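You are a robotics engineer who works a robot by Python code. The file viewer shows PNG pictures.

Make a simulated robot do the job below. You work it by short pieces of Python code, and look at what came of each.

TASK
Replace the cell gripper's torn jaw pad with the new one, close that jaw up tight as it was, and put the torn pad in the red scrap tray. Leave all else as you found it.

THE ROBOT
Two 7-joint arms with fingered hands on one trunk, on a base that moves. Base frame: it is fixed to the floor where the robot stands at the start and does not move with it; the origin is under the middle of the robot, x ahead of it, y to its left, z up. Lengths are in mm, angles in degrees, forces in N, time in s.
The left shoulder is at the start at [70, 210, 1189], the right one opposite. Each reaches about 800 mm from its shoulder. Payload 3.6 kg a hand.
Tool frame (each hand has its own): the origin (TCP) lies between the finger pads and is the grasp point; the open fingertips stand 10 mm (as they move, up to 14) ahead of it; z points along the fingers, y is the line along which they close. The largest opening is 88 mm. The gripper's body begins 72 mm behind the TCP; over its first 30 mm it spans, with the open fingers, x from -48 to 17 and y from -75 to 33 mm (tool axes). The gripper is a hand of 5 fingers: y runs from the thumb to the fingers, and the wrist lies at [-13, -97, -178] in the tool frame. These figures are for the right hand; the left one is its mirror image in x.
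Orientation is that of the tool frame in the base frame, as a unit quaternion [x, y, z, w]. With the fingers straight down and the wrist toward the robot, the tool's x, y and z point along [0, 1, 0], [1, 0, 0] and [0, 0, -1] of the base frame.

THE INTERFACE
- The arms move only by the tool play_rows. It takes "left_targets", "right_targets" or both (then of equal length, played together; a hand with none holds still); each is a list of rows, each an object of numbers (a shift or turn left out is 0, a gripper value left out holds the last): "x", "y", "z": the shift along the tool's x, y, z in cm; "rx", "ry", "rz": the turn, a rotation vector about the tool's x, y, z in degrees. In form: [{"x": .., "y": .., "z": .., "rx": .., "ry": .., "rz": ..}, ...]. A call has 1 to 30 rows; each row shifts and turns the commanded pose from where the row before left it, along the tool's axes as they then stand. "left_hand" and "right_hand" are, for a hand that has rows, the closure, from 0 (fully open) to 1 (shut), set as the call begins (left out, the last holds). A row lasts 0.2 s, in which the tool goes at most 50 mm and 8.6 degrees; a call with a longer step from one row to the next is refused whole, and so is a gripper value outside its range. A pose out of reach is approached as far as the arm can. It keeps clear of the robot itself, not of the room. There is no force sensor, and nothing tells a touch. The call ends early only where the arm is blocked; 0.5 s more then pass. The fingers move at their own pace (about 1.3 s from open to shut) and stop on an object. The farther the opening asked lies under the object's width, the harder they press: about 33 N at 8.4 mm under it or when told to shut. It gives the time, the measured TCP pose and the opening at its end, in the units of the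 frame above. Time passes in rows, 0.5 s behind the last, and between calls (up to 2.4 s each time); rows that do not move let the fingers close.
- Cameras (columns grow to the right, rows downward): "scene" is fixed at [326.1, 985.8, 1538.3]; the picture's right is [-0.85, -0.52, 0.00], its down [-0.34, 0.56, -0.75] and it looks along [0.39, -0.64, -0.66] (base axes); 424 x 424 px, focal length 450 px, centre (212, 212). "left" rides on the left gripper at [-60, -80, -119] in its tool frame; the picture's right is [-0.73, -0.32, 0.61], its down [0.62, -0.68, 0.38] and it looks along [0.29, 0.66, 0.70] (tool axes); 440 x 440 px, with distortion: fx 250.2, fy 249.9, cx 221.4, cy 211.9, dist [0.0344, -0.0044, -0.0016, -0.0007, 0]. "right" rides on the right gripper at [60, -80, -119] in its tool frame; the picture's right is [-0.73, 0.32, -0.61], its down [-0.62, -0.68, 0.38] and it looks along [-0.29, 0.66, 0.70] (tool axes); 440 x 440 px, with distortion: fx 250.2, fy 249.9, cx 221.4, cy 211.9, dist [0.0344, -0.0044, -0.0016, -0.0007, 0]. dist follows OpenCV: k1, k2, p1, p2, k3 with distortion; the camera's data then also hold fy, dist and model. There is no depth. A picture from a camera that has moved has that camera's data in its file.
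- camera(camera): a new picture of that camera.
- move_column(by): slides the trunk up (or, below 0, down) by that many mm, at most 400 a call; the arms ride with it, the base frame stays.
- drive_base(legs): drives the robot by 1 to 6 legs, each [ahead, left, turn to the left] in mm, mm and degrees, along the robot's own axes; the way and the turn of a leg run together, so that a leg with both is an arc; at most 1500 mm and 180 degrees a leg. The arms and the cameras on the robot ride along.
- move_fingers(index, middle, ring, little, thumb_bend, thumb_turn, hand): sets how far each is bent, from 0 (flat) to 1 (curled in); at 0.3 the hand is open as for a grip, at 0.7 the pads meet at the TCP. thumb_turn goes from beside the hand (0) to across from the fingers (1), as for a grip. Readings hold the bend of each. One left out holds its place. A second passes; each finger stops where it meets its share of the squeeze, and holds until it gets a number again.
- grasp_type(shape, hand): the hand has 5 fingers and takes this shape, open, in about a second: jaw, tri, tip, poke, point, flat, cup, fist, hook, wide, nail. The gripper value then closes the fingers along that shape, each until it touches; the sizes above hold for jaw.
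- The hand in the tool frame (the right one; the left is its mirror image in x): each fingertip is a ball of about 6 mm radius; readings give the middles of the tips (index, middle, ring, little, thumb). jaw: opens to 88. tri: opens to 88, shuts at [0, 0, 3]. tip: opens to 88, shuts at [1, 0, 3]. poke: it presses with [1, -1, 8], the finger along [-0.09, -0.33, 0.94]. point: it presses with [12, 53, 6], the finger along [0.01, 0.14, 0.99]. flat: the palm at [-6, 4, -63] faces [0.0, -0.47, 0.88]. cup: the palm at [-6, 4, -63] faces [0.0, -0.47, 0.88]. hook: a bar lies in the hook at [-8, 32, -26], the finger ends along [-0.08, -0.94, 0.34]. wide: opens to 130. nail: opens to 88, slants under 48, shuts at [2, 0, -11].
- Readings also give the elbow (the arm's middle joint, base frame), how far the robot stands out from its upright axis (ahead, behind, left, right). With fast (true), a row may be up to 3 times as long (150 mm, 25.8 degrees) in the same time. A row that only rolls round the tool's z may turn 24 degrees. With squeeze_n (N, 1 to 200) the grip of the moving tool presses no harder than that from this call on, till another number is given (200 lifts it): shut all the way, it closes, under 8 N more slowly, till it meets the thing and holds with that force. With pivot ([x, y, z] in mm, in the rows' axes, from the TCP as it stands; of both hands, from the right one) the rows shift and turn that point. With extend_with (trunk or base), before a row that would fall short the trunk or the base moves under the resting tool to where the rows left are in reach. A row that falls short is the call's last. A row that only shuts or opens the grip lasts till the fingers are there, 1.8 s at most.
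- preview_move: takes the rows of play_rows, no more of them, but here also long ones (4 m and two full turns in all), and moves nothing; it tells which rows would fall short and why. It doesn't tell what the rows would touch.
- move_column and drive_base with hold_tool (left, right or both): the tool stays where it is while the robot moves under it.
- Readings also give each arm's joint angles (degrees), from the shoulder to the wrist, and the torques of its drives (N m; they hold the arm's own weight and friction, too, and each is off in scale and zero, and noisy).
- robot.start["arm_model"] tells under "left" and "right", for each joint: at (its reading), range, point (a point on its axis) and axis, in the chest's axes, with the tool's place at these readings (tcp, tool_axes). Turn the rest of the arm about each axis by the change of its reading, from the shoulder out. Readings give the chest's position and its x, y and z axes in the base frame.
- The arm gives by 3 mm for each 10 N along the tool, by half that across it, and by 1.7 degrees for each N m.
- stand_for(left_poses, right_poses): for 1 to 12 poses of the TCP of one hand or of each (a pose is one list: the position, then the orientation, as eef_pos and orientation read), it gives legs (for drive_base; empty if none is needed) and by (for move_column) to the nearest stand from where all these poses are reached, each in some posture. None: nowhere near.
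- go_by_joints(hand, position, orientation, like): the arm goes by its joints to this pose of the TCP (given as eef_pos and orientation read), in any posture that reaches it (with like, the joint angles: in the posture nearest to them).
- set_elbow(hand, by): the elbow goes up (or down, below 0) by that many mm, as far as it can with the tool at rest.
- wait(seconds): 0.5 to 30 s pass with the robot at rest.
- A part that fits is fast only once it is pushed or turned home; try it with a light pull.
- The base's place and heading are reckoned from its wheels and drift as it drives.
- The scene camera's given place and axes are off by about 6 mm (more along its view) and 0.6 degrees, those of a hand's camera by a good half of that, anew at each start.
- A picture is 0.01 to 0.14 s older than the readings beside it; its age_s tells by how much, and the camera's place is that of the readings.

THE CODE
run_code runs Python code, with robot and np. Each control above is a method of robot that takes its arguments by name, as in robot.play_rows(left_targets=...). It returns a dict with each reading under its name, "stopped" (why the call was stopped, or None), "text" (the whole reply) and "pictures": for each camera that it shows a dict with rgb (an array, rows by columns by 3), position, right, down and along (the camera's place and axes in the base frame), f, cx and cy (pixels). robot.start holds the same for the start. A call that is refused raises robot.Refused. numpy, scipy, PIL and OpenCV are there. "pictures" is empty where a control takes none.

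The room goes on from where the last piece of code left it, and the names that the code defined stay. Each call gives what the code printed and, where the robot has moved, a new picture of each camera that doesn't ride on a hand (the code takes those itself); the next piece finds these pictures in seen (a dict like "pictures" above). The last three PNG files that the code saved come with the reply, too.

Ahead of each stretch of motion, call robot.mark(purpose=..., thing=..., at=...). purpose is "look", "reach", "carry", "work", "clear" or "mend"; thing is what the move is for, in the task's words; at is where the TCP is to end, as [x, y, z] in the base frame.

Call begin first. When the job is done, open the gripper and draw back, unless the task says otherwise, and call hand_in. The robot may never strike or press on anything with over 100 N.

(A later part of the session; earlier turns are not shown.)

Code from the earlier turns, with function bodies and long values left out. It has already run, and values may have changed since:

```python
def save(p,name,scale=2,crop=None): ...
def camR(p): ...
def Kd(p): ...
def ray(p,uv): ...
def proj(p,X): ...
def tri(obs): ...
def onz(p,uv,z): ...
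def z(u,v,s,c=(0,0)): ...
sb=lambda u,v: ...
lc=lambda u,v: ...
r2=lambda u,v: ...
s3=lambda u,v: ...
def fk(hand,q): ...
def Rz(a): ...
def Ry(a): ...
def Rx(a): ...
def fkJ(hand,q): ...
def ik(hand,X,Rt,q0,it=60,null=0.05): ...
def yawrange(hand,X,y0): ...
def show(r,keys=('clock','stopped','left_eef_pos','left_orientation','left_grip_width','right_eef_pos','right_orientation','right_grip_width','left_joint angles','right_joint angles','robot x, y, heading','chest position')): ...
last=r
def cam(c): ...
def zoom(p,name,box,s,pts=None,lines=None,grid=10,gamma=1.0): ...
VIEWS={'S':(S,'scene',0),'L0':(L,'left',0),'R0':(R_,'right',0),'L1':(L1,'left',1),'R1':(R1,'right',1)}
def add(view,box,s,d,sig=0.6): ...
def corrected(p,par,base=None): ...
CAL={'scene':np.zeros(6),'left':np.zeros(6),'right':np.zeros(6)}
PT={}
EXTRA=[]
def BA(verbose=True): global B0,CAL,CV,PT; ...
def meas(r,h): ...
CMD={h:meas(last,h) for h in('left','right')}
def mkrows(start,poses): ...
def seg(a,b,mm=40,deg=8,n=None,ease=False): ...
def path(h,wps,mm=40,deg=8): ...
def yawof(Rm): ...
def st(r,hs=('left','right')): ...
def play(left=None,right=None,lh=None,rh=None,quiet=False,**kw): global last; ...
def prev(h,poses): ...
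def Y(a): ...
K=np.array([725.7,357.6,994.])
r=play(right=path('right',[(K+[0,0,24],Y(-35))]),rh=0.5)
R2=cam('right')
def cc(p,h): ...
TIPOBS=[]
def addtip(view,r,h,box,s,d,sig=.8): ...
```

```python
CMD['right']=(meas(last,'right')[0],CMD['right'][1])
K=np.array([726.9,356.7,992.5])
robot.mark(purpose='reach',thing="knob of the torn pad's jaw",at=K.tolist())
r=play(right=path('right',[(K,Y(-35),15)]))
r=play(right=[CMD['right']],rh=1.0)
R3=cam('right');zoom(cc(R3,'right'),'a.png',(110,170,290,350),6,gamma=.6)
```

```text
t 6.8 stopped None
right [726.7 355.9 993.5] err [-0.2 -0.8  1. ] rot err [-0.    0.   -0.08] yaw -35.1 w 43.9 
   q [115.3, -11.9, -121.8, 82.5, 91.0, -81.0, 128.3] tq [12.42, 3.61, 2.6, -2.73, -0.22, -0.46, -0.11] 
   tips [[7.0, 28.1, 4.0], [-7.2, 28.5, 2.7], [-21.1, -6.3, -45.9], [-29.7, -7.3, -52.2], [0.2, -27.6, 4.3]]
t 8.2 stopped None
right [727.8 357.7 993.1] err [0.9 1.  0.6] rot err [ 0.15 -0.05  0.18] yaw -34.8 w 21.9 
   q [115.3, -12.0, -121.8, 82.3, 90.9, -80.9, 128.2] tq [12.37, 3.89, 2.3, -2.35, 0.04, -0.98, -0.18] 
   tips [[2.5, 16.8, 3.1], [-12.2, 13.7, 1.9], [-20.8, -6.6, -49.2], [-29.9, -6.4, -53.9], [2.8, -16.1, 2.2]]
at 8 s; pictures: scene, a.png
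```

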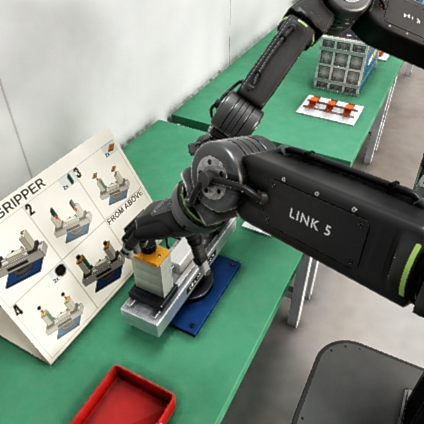

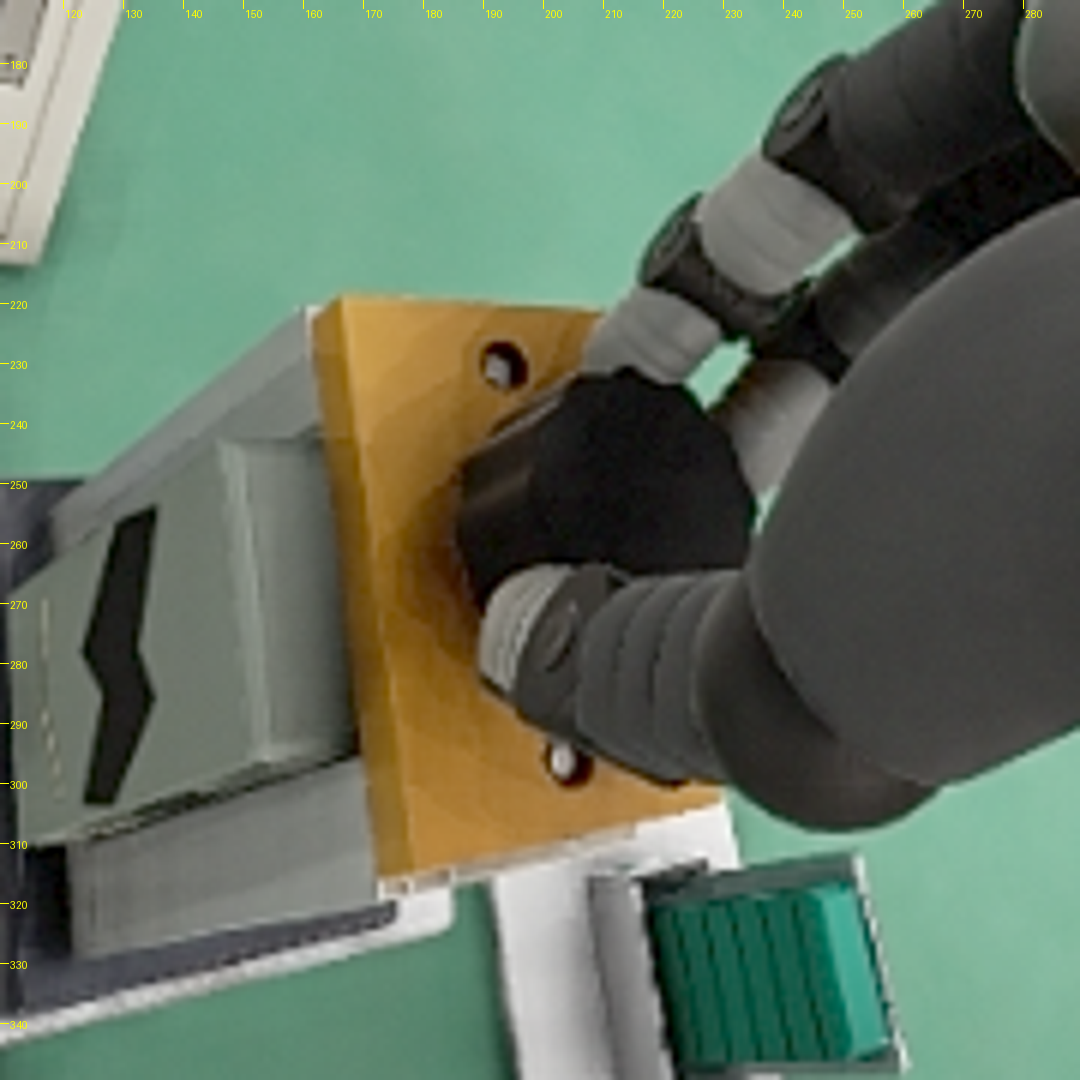

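```python
def roll(h,p1,y1,step=18):
    p0=CMD[h][0];y0=yawof(CMD[h][1]);n=int(np.ceil(abs(y1-y0)/step-1e-6))
    return [(p0+(np.array(p1)-p0)*k/n,Y(y0+(y1-y0)*k/n)) for k in range(1,n+1)]
def circ(r,h):
    t=np.array(r[h+'_fingertips'])[[0,1,4]];A=2*(t[1:,:2]-t[0,:2]);b=(t[1:,:2]**2).sum(1)-(t[0,:2]**2).sum();c=np.linalg.solve(A,b)
    p,Rm=meas(r,h);return c,np.linalg.norm(t[0,:2]-c),p+Rm@np.r_[c,t[:,2].mean()]
print(circ(last,'right'))
robot.mark(purpose='work',thing="knob of the torn pad's jaw",at=K.tolist())
r=play(right=roll('right',K,130,15))
print(circ(r,'right'))
R4=cam('right');zoom(cc(R4,'right'),'a.png',(110,170,290,350),6,gamma=.6)
```

```text
(array([-1.7 ,  0.31]), np.float64(17.016003326395293), array([727.09, 356.13, 990.7 ]))
t 11.1 stopped None
right [725.5 356.8 994.2] err [-1.4  0.1  1.7] rot err [ 0.44 -0.21 -0.01] yaw 130.0 w 15.2 
   q [90.3, 6.3, -93.8, 61.2, 128.1, -75.7, -77.1] tq [12.39, -2.0, 3.39, 0.74, 1.13, -0.52, -0.1] 
   tips [[7.0, 13.8, 3.0], [-8.5, 14.3, 3.8], [-20.9, -4.4, -55.2], [-30.5, -4.1, -59.5], [4.7, -17.7, 2.3]]
(array([-1.25, -1.43]), np.float64(17.32210416878264), array([727.39, 356.53, 991.17]))
at 11 s; pictures: scene, a.png
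```

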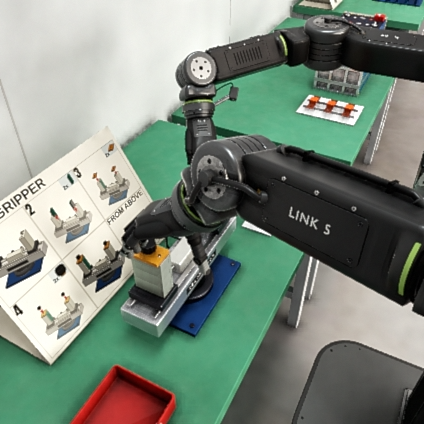

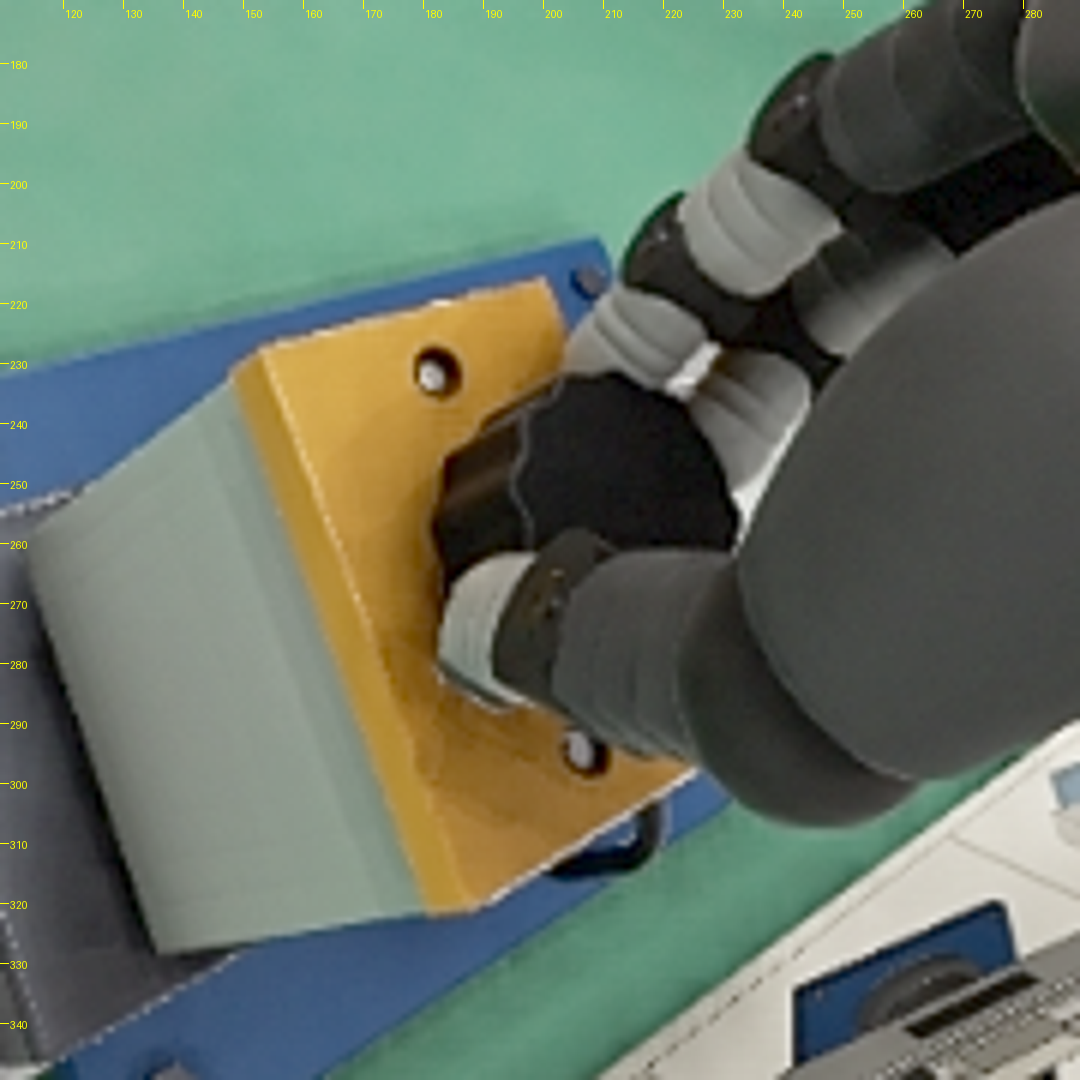

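```python
VIEWS['R3']=(R3,'right',1);VIEWS['R4']=(R4,'right',1)
add('R3',(110,170),6,dict(cFI=(343,295),cNI=(413,873),pinF=(504,366),pinN=(568,760),rubF=(218,440),rubN=(252,765),jbNI=(76,958),plF=(860,853)))
add('R4',(110,170),6,dict(cNO=(265,350),cNI=(545,276),cFO=(483,907),pinN=(438,371),pinF=(585,750),jbNO=(28,535),jbFO=(160,953),boltL=(590,280)))
add('R0',(0,0),6,dict(jbFO=(476,278)))
s=BA()
for n in ['knob','cFI','cFO','cNI','cNO','pinN','pinF','rubF','rubN','jbNI','jbNO','jbFO','plF','plN','nrF','nrN','wNp','knob2']: print(n,PT[n])
print(np.mean([PT[n] for n in ['cFI','cFO','cNI','cNO']],0))
save(R4,'r.png',2.5)
```

```text
cost 46.862348026618506 345 {'scene': array([-2.41, -4.04, -3.21,  0.04, -0.08,  0.04]), 'left': array([ 0.35,  2.58,  2.15, -0.03,  0.05, -0.18]), 'right': array([ 2.03,  3.49, -0.72,  0.03, -0.18, -0.19])} [ 2.19  1.39  0.07 -0.01  0.    0.1 ]
  res R1 slNI [1.06 0.04]
  res R1 blueR [1.03 0.52]
  res L0 knob [0.43 1.21]
  res L0 cNI [-1.11  0.82]
  res R2 rubN [-1.14  0.46]
  res R3 rubN [ 1.37 -0.93]
  res R4 cFO [-0.92 -0.4 ]
knob [725.98 355.73 994.79]
cFI [754.72 377.88 974.47]
cFO [756.96 339.39 974.79]
cNI [695.35 374.54 974.49]
cNO [698.05 335.16 974.65]
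pinN [704.18 355.21 974.47]
pinF [748.24 357.78 974.24]
rubF [741.04 387.88 963.72]
rubN [708.15 385.29 965.18]
jbNI [693.12 374.36 878.06]
jbNO [694.94 342.24 878.79]
jbFO [758.26 345.21 879.37]
plF [688.92 191.8  848.03]
plN [644.73 188.9  847.99]
nrF [681.49 206.1  847.51]
nrN [650.28 203.27 848.06]
wNp [624.17 233.98 767.25]
knob2 [711.09 579.7  994.77]
[726.27 356.74 974.6 ]
at 11 s; pictures: r.png
```

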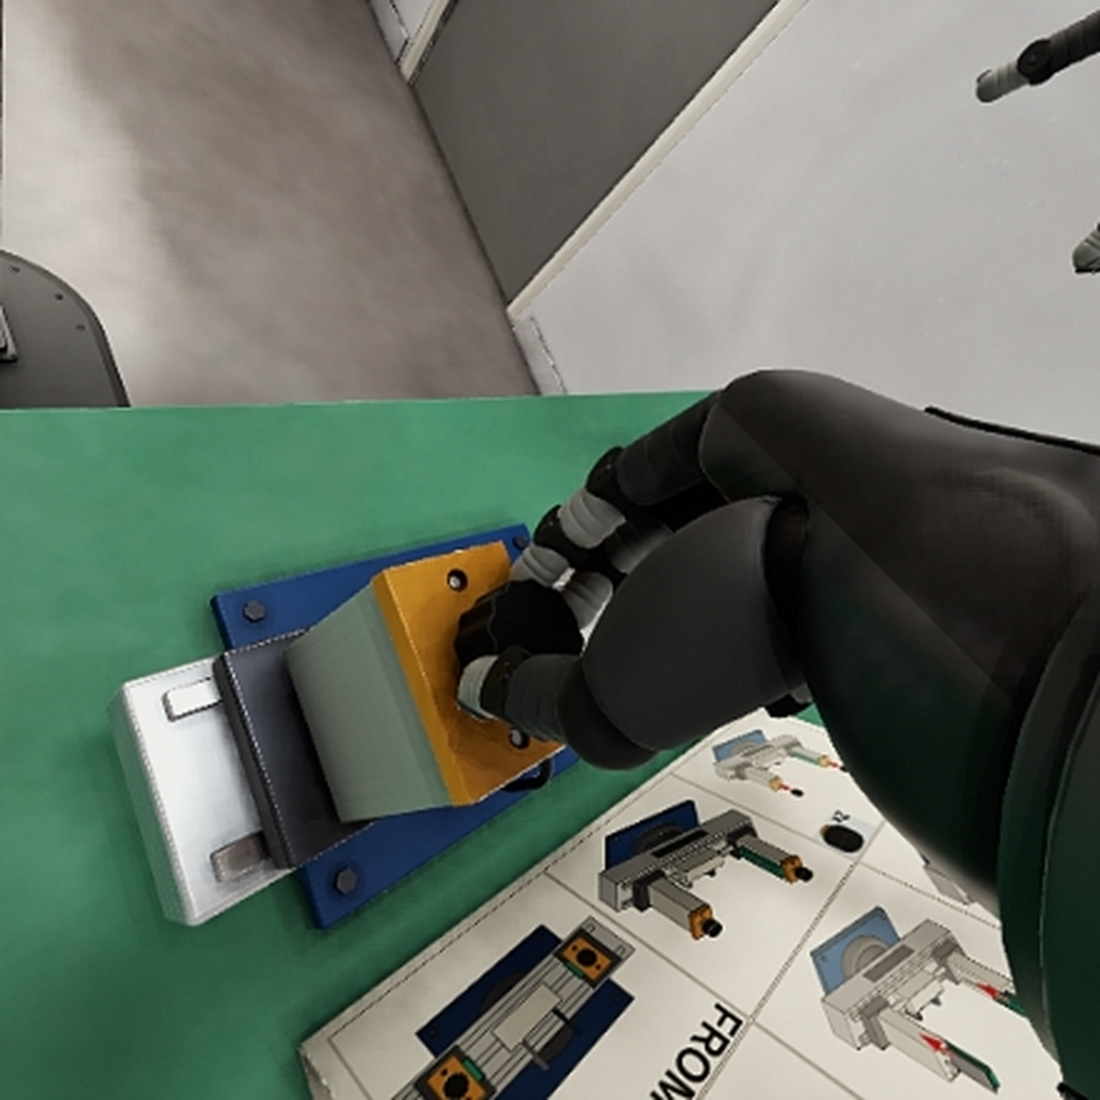

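```python
K=np.array([726.9,356.5,993.0])
def stroke(zg,rise,y0=-35,y1=130):
    play(right=[CMD['right']],rh=0.55,quiet=True)
    r=play(right=roll('right',[K[0],K[1],zg],y0,23.6),quiet=True)
    pa=cam('right');ra=r
    r=play(right=[CMD['right']],rh=1.0);print(circ(r,'right'));pb=cam('right')
    r=play(right=roll('right',[K[0],K[1],zg+rise],y1,21));print(circ(r,'right'));pc=cam('right')
    return pa,pb,pc
robot.mark(purpose='work',thing="knob of the torn pad's jaw",at=K.tolist())
pa,pb,pc=stroke(993.0,4)
def knobring(zt,r=12.3,c=(726.3,356.4)): return [np.array([[c[0]+r*np.cos(a),c[1]+r*np.sin(a),zt] for a in np.linspace(0,2*np.pi,40)])]
cap=lambda:[np.array([PT[n] for n in ['cFI','cFO','cNO','cNI','cFI']])]
for p,n in((pa,'a'),(pb,'b'),(pc,'c')): zoom(cc(p,'right'),n+'.png',(140,200,260,330),7,gamma=.6,lines=knobring(994.8)+cap())
```

```text
t 16.9 stopped None
right [724.1 355.3 994.4] err [-2.8 -1.2  1.4] rot err [0.   0.   0.03] yaw -35.0 w 18.9 
   q [115.7, -11.7, -121.4, 83.1, 91.1, -81.4, 128.5] tq [12.16, 1.85, 3.86, -3.1, -0.12, 0.45, -0.16] 
   tips [[7.3, 18.1, 3.2], [-6.3, 16.8, 2.7], [-21.0, -6.5, -52.4], [-30.0, -6.3, -56.2], [0.7, -16.8, 2.3]]
(array([2.07, 1.01]), np.float64(17.86747235389071), array([726.12, 356.42, 991.67]))
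t 19.1 stopped None
right [725.5 355.  996. ] err [-1.4 -1.5 -1. ] rot err [ 0.51 -0.06 -0.23] yaw 129.8 w 18.0 
   q [89.9, 6.4, -93.0, 61.1, 127.3, -76.1, -76.6] tq [16.27, -4.18, 6.1, 1.2, 2.09, 0.49, -0.13] 
   tips [[4.3, 17.2, 2.7], [-13.4, 11.2, 1.9], [-20.8, -4.1, -54.5], [-30.7, -4.2, -58.4], [5.8, -16.1, 1.8]]
(array([0.15, 0.33]), np.float64(17.37311039241086), array([725.17, 355.17, 993.87]))
at 19 s; pictures: scene, a.png, b.png, c.png
```

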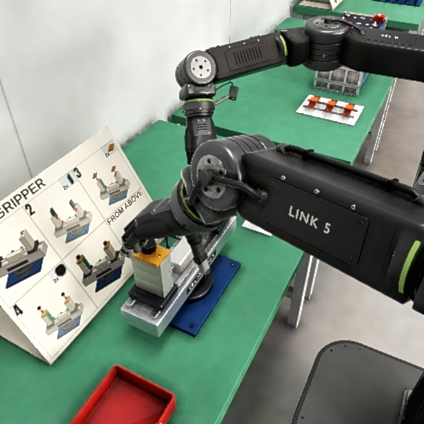

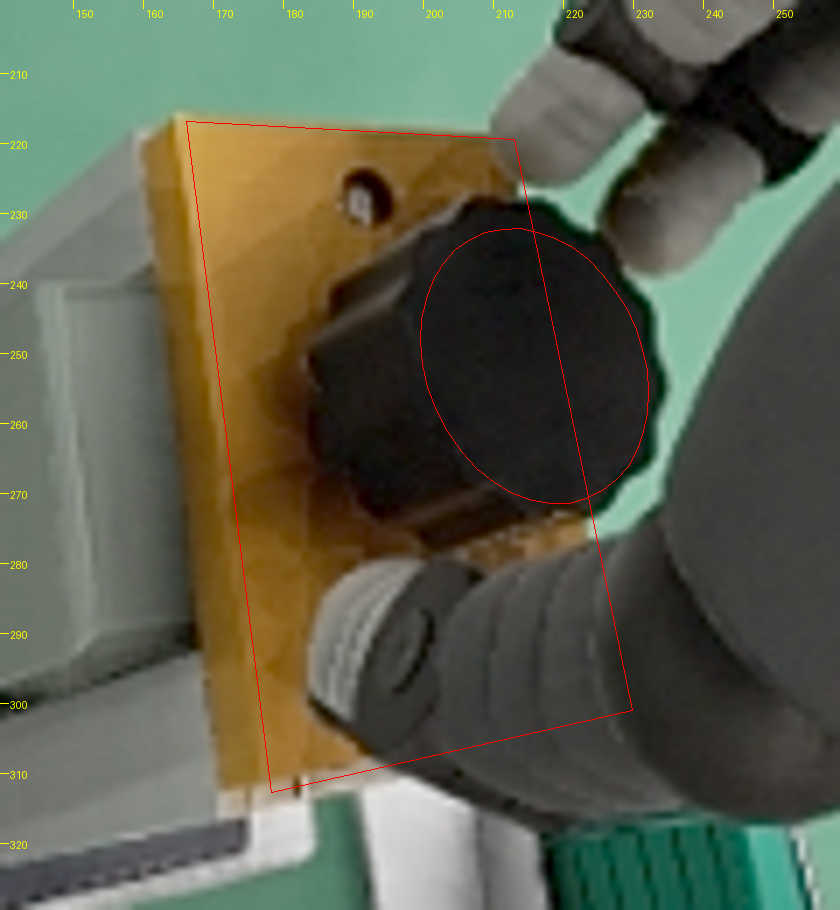

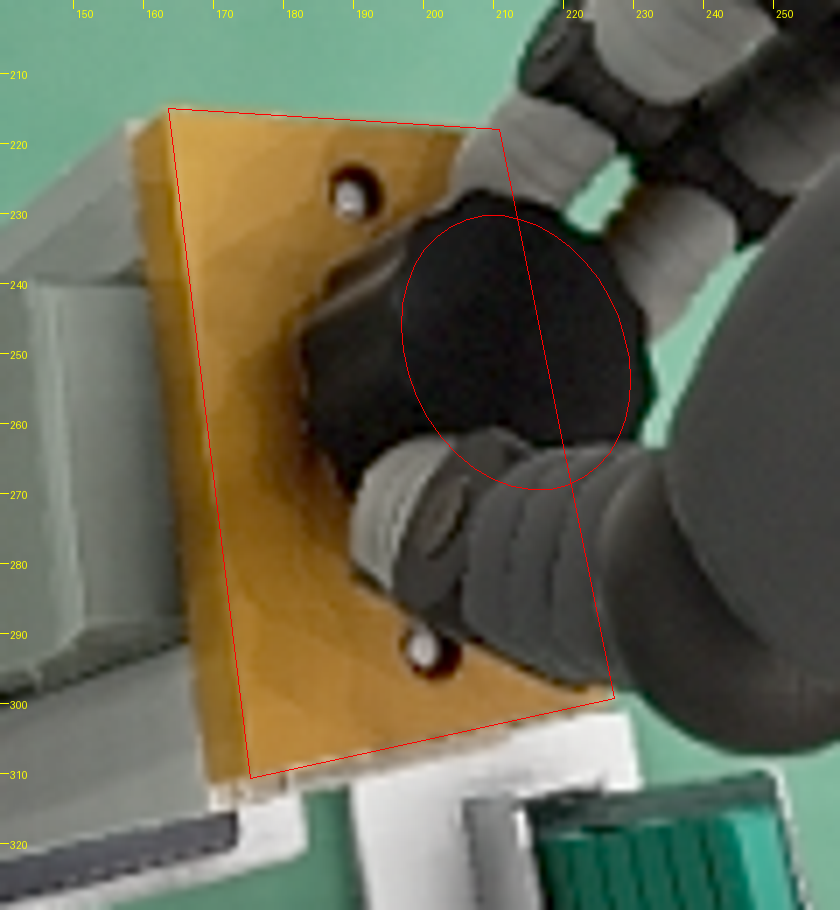

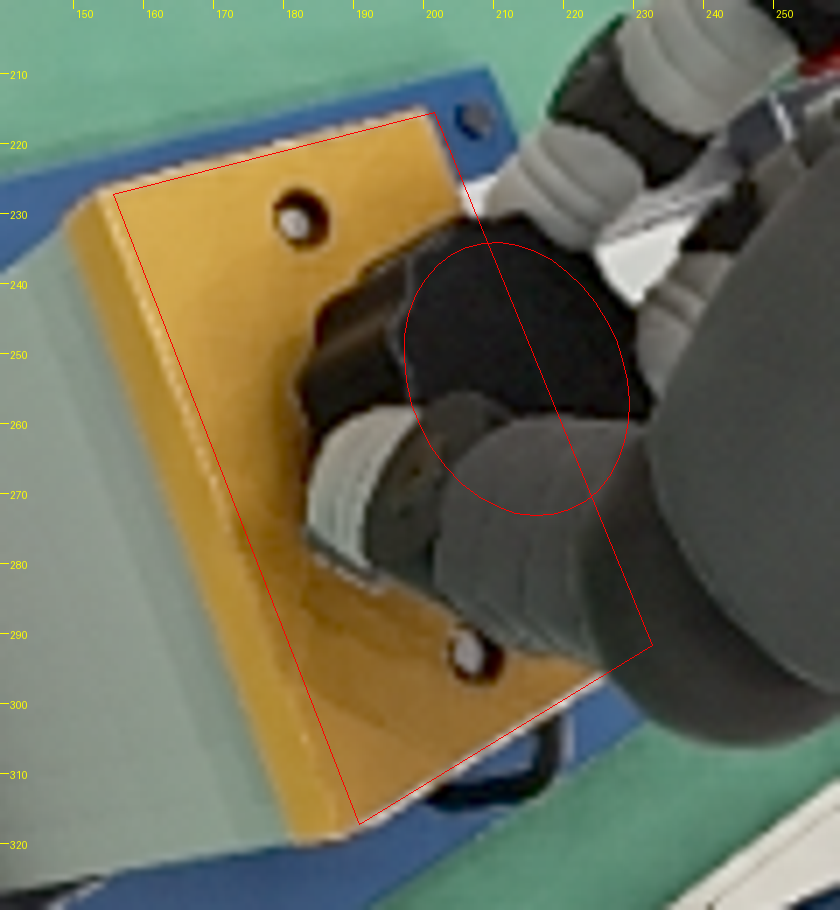

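```python
K=np.array([726.9,356.8,993.0])
pa,pb,pc=stroke(992.0,4.5)
for p,n in((pa,'a'),(pc,'c')): zoom(cc(p,'right'),n+'.png',(140,200,260,330),7,gamma=.6,lines=knobring(994.8,13.5)+cap())
HIST=[(pa,pb,pc)]
```

```text
t 24.6 stopped None
right [723.4 357.9 992.5] err [-3.5  1.1  0.5] rot err [ 0.   -0.26  0.18] yaw -34.8 w 21.4 
   q [115.1, -11.9, -121.4, 83.0, 90.4, -81.4, 128.9] tq [12.29, 3.79, 1.85, -2.89, -0.17, -1.14, -0.21] 
   tips [[5.4, 19.9, 2.9], [-9.8, 17.8, 3.5], [-21.1, -6.9, -49.6], [-29.6, -6.0, -54.2], [0.5, -15.0, 1.9]]
(array([0.01, 2.86]), np.float64(17.86971085051596), array([725.77, 356.27, 989.74]))
t 26.9 stopped None
right [725.8 353.2 994.2] err [-1.1 -3.6 -2.3] rot err [ 0.33 -0.24  0.24] yaw 130.2 w 16.6 
   q [89.9, 6.6, -93.6, 61.4, 127.5, -75.9, -77.2] tq [16.75, -4.51, 6.59, 1.11, 2.17, 0.71, -0.13] 
   tips [[9.4, 14.7, 2.8], [-8.6, 17.7, 3.3], [-21.3, -3.1, -55.7], [-31.8, -4.2, -58.4], [-4.5, -15.1, 2.1]]
(array([-1.99,  1.87]), np.float64(17.155079973580847), array([726.12, 355.93, 991.48]))
at 27 s; pictures: scene, a.png, c.png
```

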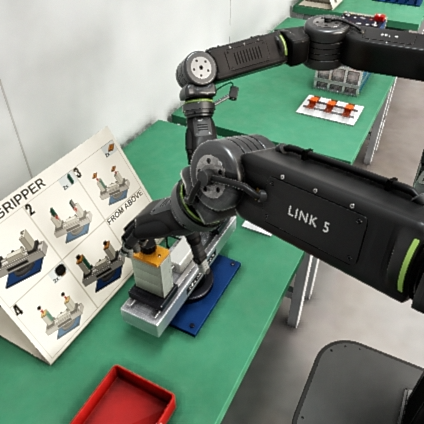

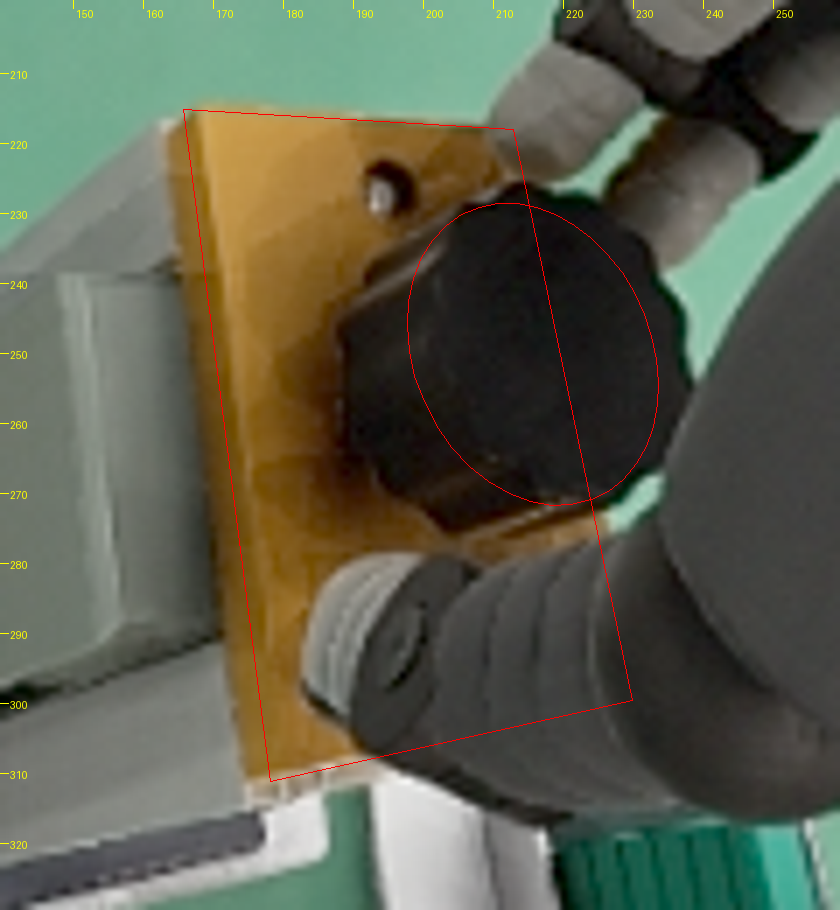

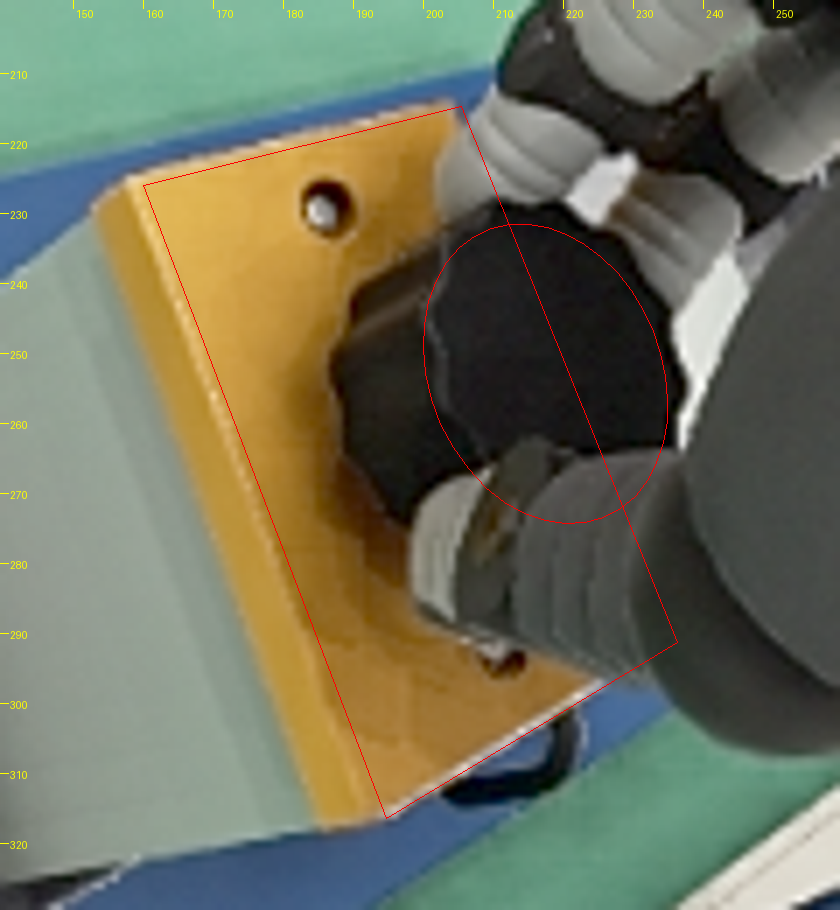

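```python
def stroke(zg,rise,y0=-35,y1=130):
    play(right=[CMD['right']],rh=0.55,quiet=True)
    r=play(right=roll('right',[728.6,356.3,zg],y0,23.6),quiet=True)
    r=play(right=[CMD['right']],rh=1.0);print(circ(r,'right'));pb=cam('right')
    r=play(right=roll('right',[727.0,357.8,zg+rise],y1,21));print(circ(r,'right'));pc=cam('right')
    HIST.append((pb,pc))
    return pb,pc
pb,pc=stroke(992.5,4.5)
for p,n in((pb,'a'),(pc,'c')): zoom(cc(p,'right'),n+'.png',(140,200,260,330),7,gamma=.6,lines=knobring(994.8,13.5)+cap())
```

```text
t 33.1 stopped None
right [723.  356.2 992.3] err [-5.6 -0.1 -0.2] rot err [0.36 0.06 0.44] yaw -34.6 w 16.4 
   q [115.0, -11.3, -121.3, 83.5, 90.1, -81.1, 128.8] tq [11.63, 3.18, 2.28, -3.19, -0.4, -0.74, -0.16] 
   tips [[14.6, 13.9, 1.8], [-10.2, 15.5, 3.1], [-21.2, -6.2, -51.2], [-30.0, -6.2, -56.8], [1.6, -15.2, 2.3]]
(array([1.4 , 2.34]), np.float64(17.543028439615757), array([725.72, 356.04, 989.9 ]))
t 35.4 stopped None
right [727.6 358.  993.8] err [ 0.6  0.2 -3.2] rot err [ 0.62 -0.02  0.13] yaw 130.1 w 15.6 
   q [89.9, 6.1, -93.5, 60.8, 127.7, -75.8, -77.4] tq [16.06, -2.57, 5.38, 1.77, 2.31, -1.27, 0.21] 
   tips [[11.8, 13.9, 1.8], [-9.7, 11.7, 1.6], [-21.1, -3.9, -55.0], [-31.4, -5.2, -58.7], [10.9, -16.7, 2.1]]
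(array([ 2.48, -1.14]), np.float64(17.694712825152326), array([726.44, 355.55, 991.94]))
at 35 s; pictures: scene, a.png, c.png
```

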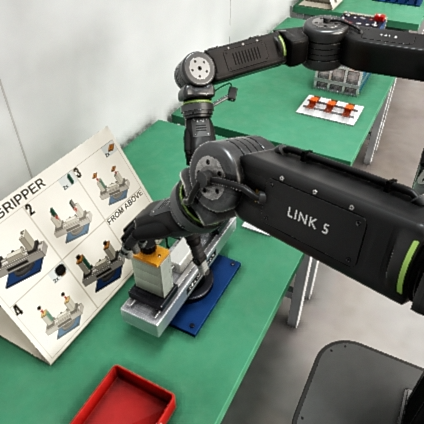

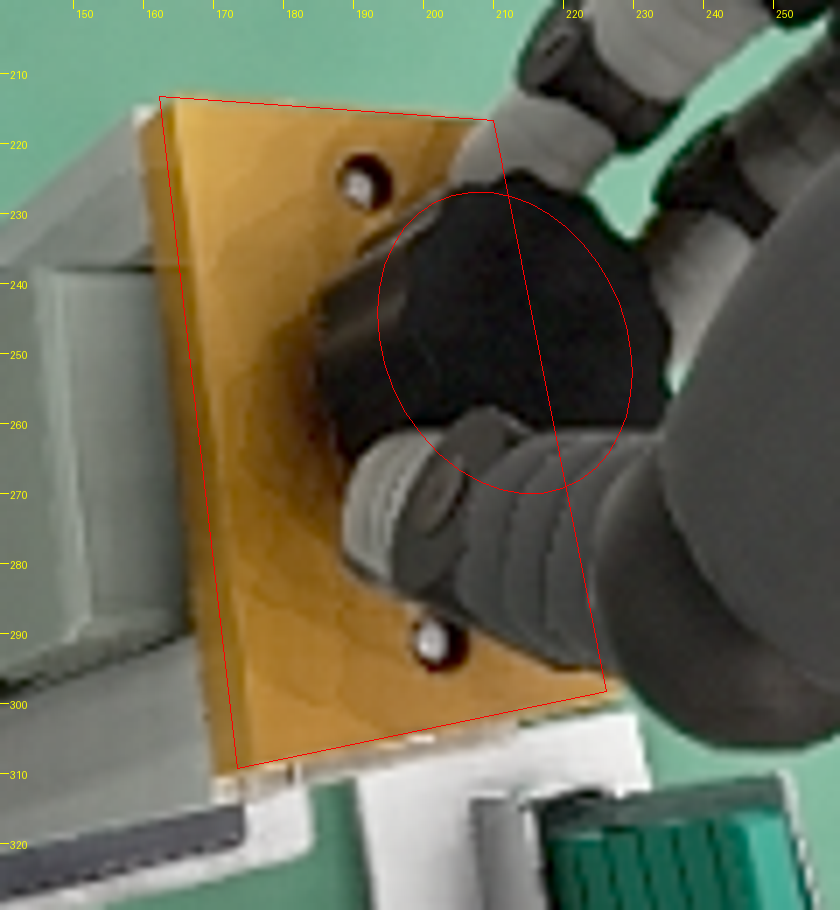

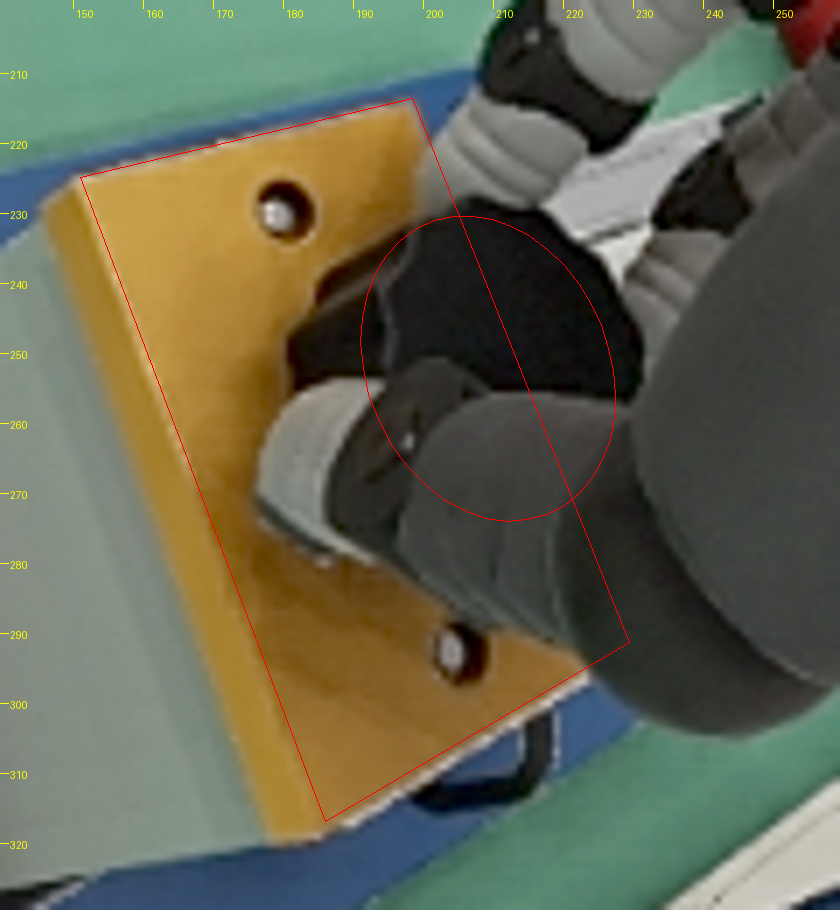

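```python
def stroke(zg,rise,y0=-35,y1=130,sq=16):
    play(right=[CMD['right']],rh=0.55,quiet=True)
    r=play(right=roll('right',[727.2,356.3,zg],y0,23.6),quiet=True);print('open',r['right_eef_pos'])
    r=play(right=[CMD['right']],rh=1.0,squeeze_n=sq);print(circ(r,'right'));pb=cam('right')
    r=play(right=roll('right',[726.7,357.0,zg+rise],y1,21));print(circ(r,'right'));pc=cam('right')
    HIST.append((pb,pc))
    return pb,pc
pb,pc=stroke(993,4.5)
for p,n in((pb,'a'),(pc,'c')): zoom(cc(p,'right'),n+'.png',(140,200,260,330),7,gamma=.6,lines=knobring(994.8,13.5)+cap())
```

```text
open [725.8, 356.1, 993.4]
t 41.4 stopped None
right [726.2 355.7 993.4] err [-1.  -0.6  0.4] rot err [ 0.21 -0.15  0.44] yaw -34.6 w 21.7 
   q [115.4, -11.5, -121.4, 83.3, 90.4, -81.0, 128.7] tq [11.68, 1.62, 3.39, -2.67, -0.04, 0.04, -0.14] 
   tips [[7.8, 18.1, 4.1], [-7.2, 18.2, 3.9], [-20.0, -5.6, -51.4], [-29.6, -5.6, -56.0], [0.4, -16.7, 2.7]]
(array([0.19, 1.53]), np.float64(18.23282312796664), array([727.58, 355.  , 989.83]))
t 43.7 stopped None
right [725.3 356.5 995.8] err [-1.4 -0.5 -1.7] rot err [ 0.25 -0.03  0.13] yaw 130.1 w 19.9 
   q [89.9, 6.3, -92.9, 61.1, 127.4, -76.4, -76.8] tq [17.12, -2.74, 6.09, 1.16, 2.08, -0.13, -0.03] 
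   tips [[8.1, 15.8, 3.9], [-7.4, 14.7, 3.0], [-20.5, -4.0, -54.3], [-30.7, -5.5, -58.6], [2.5, -17.9, 1.3]]
(array([ 1.46, -0.41]), np.float64(17.518658015085336), array([724.45, 355.26, 993.06]))
at 44 s; pictures: scene, a.png, c.png
```

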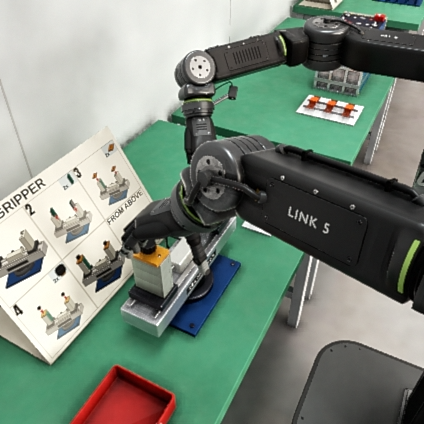

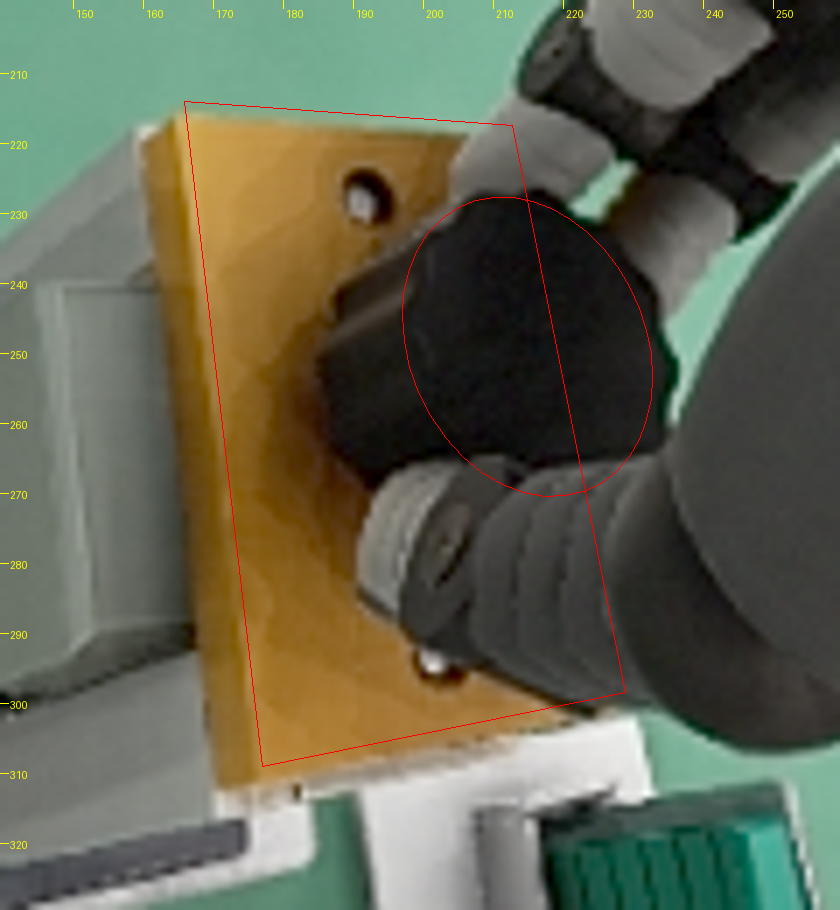

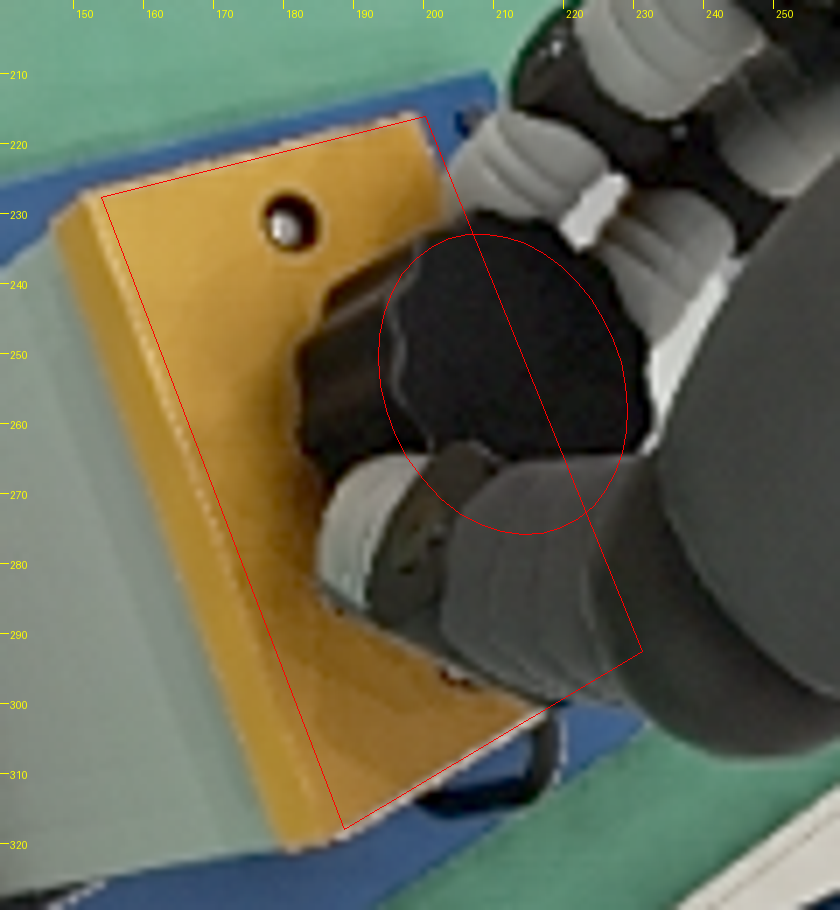

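```python
pb,pc=stroke(993.5,4.5)
for p,n in((pb,'a'),(pc,'c')): zoom(cc(p,'right'),n+'.png',(140,200,260,330),7,gamma=.6,lines=knobring(994.8,13.5)+cap())
```

```text
open [724.2, 356.7, 994.8]
t 49.0 stopped None
right [725.9 355.9 993.4] err [-1.3 -0.4 -0.1] rot err [0.   0.   0.03] yaw -35.0 w 21.0 
   q [115.5, -11.7, -121.3, 82.9, 90.9, -81.3, 128.4] tq [11.92, 2.2, 3.24, -2.04, 0.2, -0.3, -0.2] 
   tips [[7.3, 17.7, 3.7], [-8.2, 17.6, 2.7], [-21.0, -5.8, -50.7], [-30.2, -5.7, -55.9], [1.3, -16.9, 1.8]]
(array([-0.34,  1.21]), np.float64(18.179779033326806), array([726.69, 354.93, 990.67]))
t 51.3 stopped None
right [725.1 354.8 996.1] err [-1.6 -2.2 -1.9] rot err [0.35 0.37 0.24] yaw 130.2 w 20.3 
   q [89.9, 6.2, -93.3, 60.7, 128.0, -76.6, -77.2] tq [17.58, -2.96, 6.53, 0.74, 2.12, 0.28, -0.1] 
   tips [[7.0, 15.8, 3.5], [-8.0, 15.8, 3.4], [-21.1, -3.8, -55.4], [-30.8, -3.9, -58.8], [0.9, -17.8, 3.7]]
(array([-0.5 , -0.19]), np.float64(17.663456095874494), array([725.58, 355.  , 992.56]))
at 51 s; pictures: scene, a.png, c.png
```

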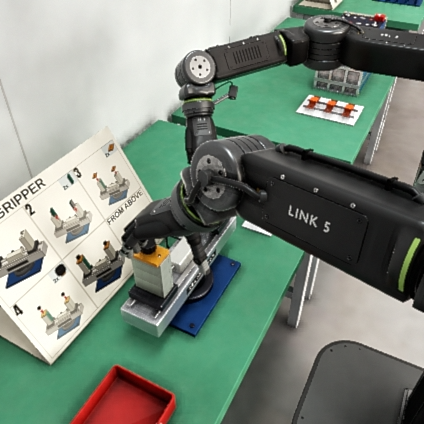

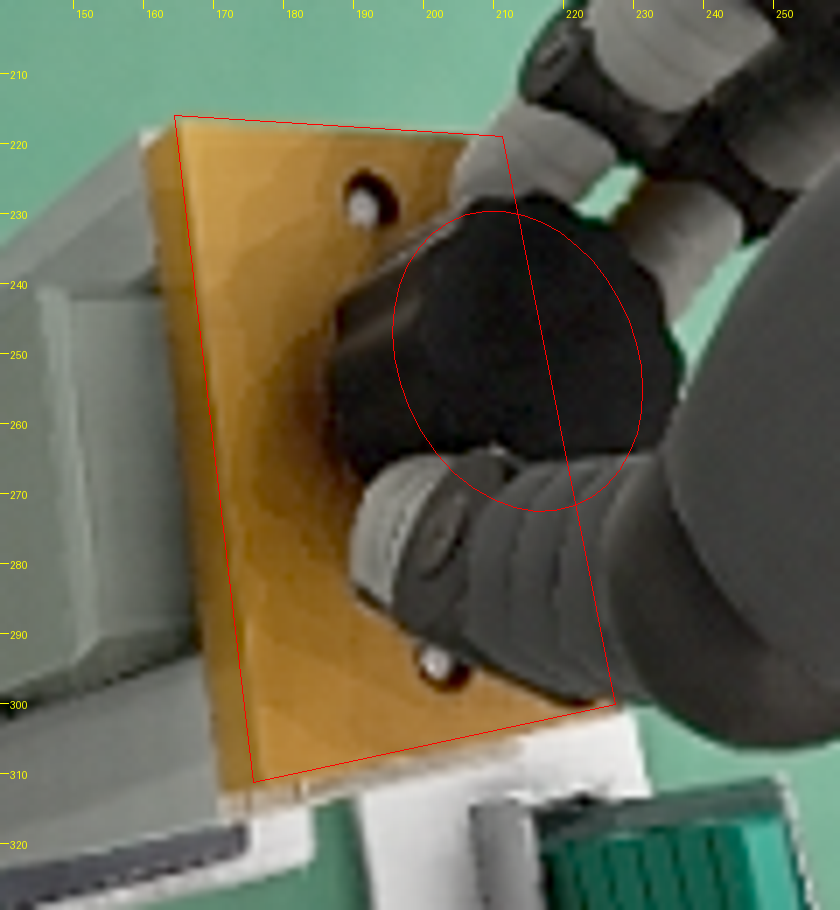

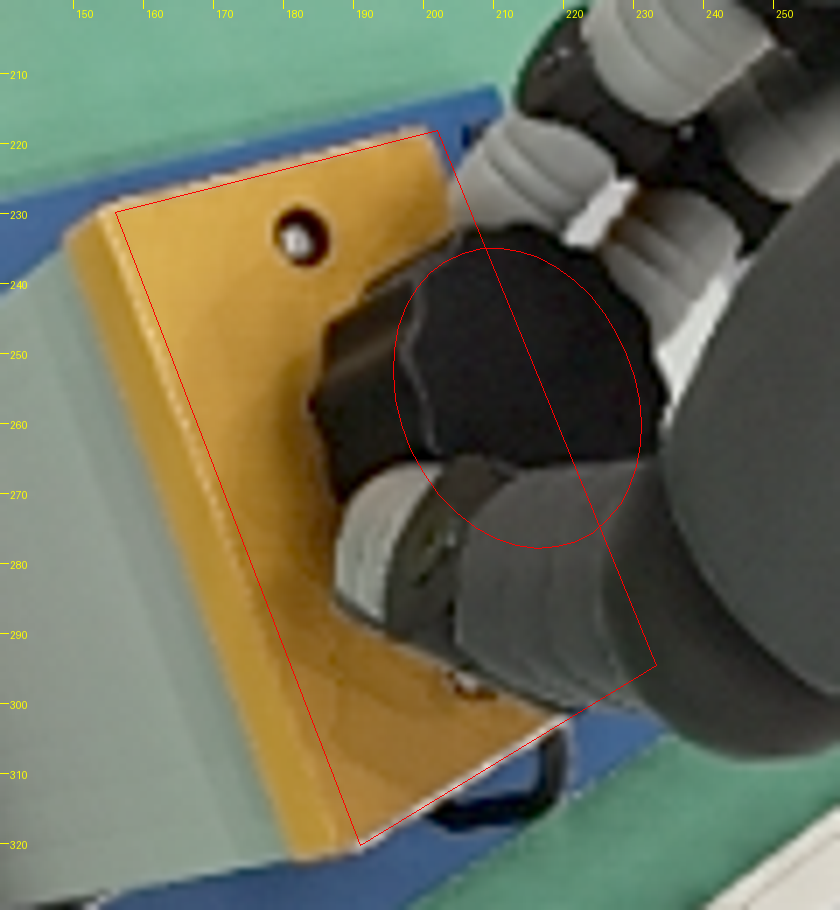

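```python
pb,pc=stroke(994,4.5)
for p,n in((pb,'a'),(pc,'c')): zoom(cc(p,'right'),n+'.png',(140,200,260,330),7,gamma=.6,lines=knobring(994.8,13.5)+cap())
```

```text
open [723.0, 356.8, 994.6]
t 58.6 stopped None
right [723.1 356.8 994.6] err [-4.1  0.5  0.6] rot err [ 0.21 -0.15  0.44] yaw -34.6 w 23.7 
   q [115.5, -11.4, -121.1, 83.6, 90.4, -81.2, 128.8] tq [13.13, 3.86, 2.89, -2.78, -0.24, -0.71, -0.16] 
   tips [[6.9, 20.1, 3.9], [-9.0, 19.8, 3.0], [-20.8, -4.7, -53.8], [-31.1, -4.7, -59.1], [-0.5, -15.2, 2.1]]
(array([-0.74,  3.27]), np.float64(18.47647920362673), array([725.39, 354.35, 991.6 ]))
t 60.7 stopped None
right [725.8 355.6 996.2] err [-0.9 -1.4 -2.3] rot err [ 0.4  -0.1  -0.01] yaw 130.0 w 21.3 
   q [90.0, 6.6, -92.8, 61.6, 127.1, -76.2, -76.4] tq [15.26, -4.55, 6.54, 1.85, 2.47, 0.01, -0.02] 
   tips [[7.0, 17.4, 2.7], [-8.0, 16.3, 3.1], [-21.0, -3.7, -55.3], [-30.3, -4.1, -59.2], [1.4, -16.6, 3.4]]
(array([0.66, 0.98]), np.float64(17.597876306764594), array([724.67, 355.95, 993.13]))
at 61 s; pictures: scene, a.png, c.png
```

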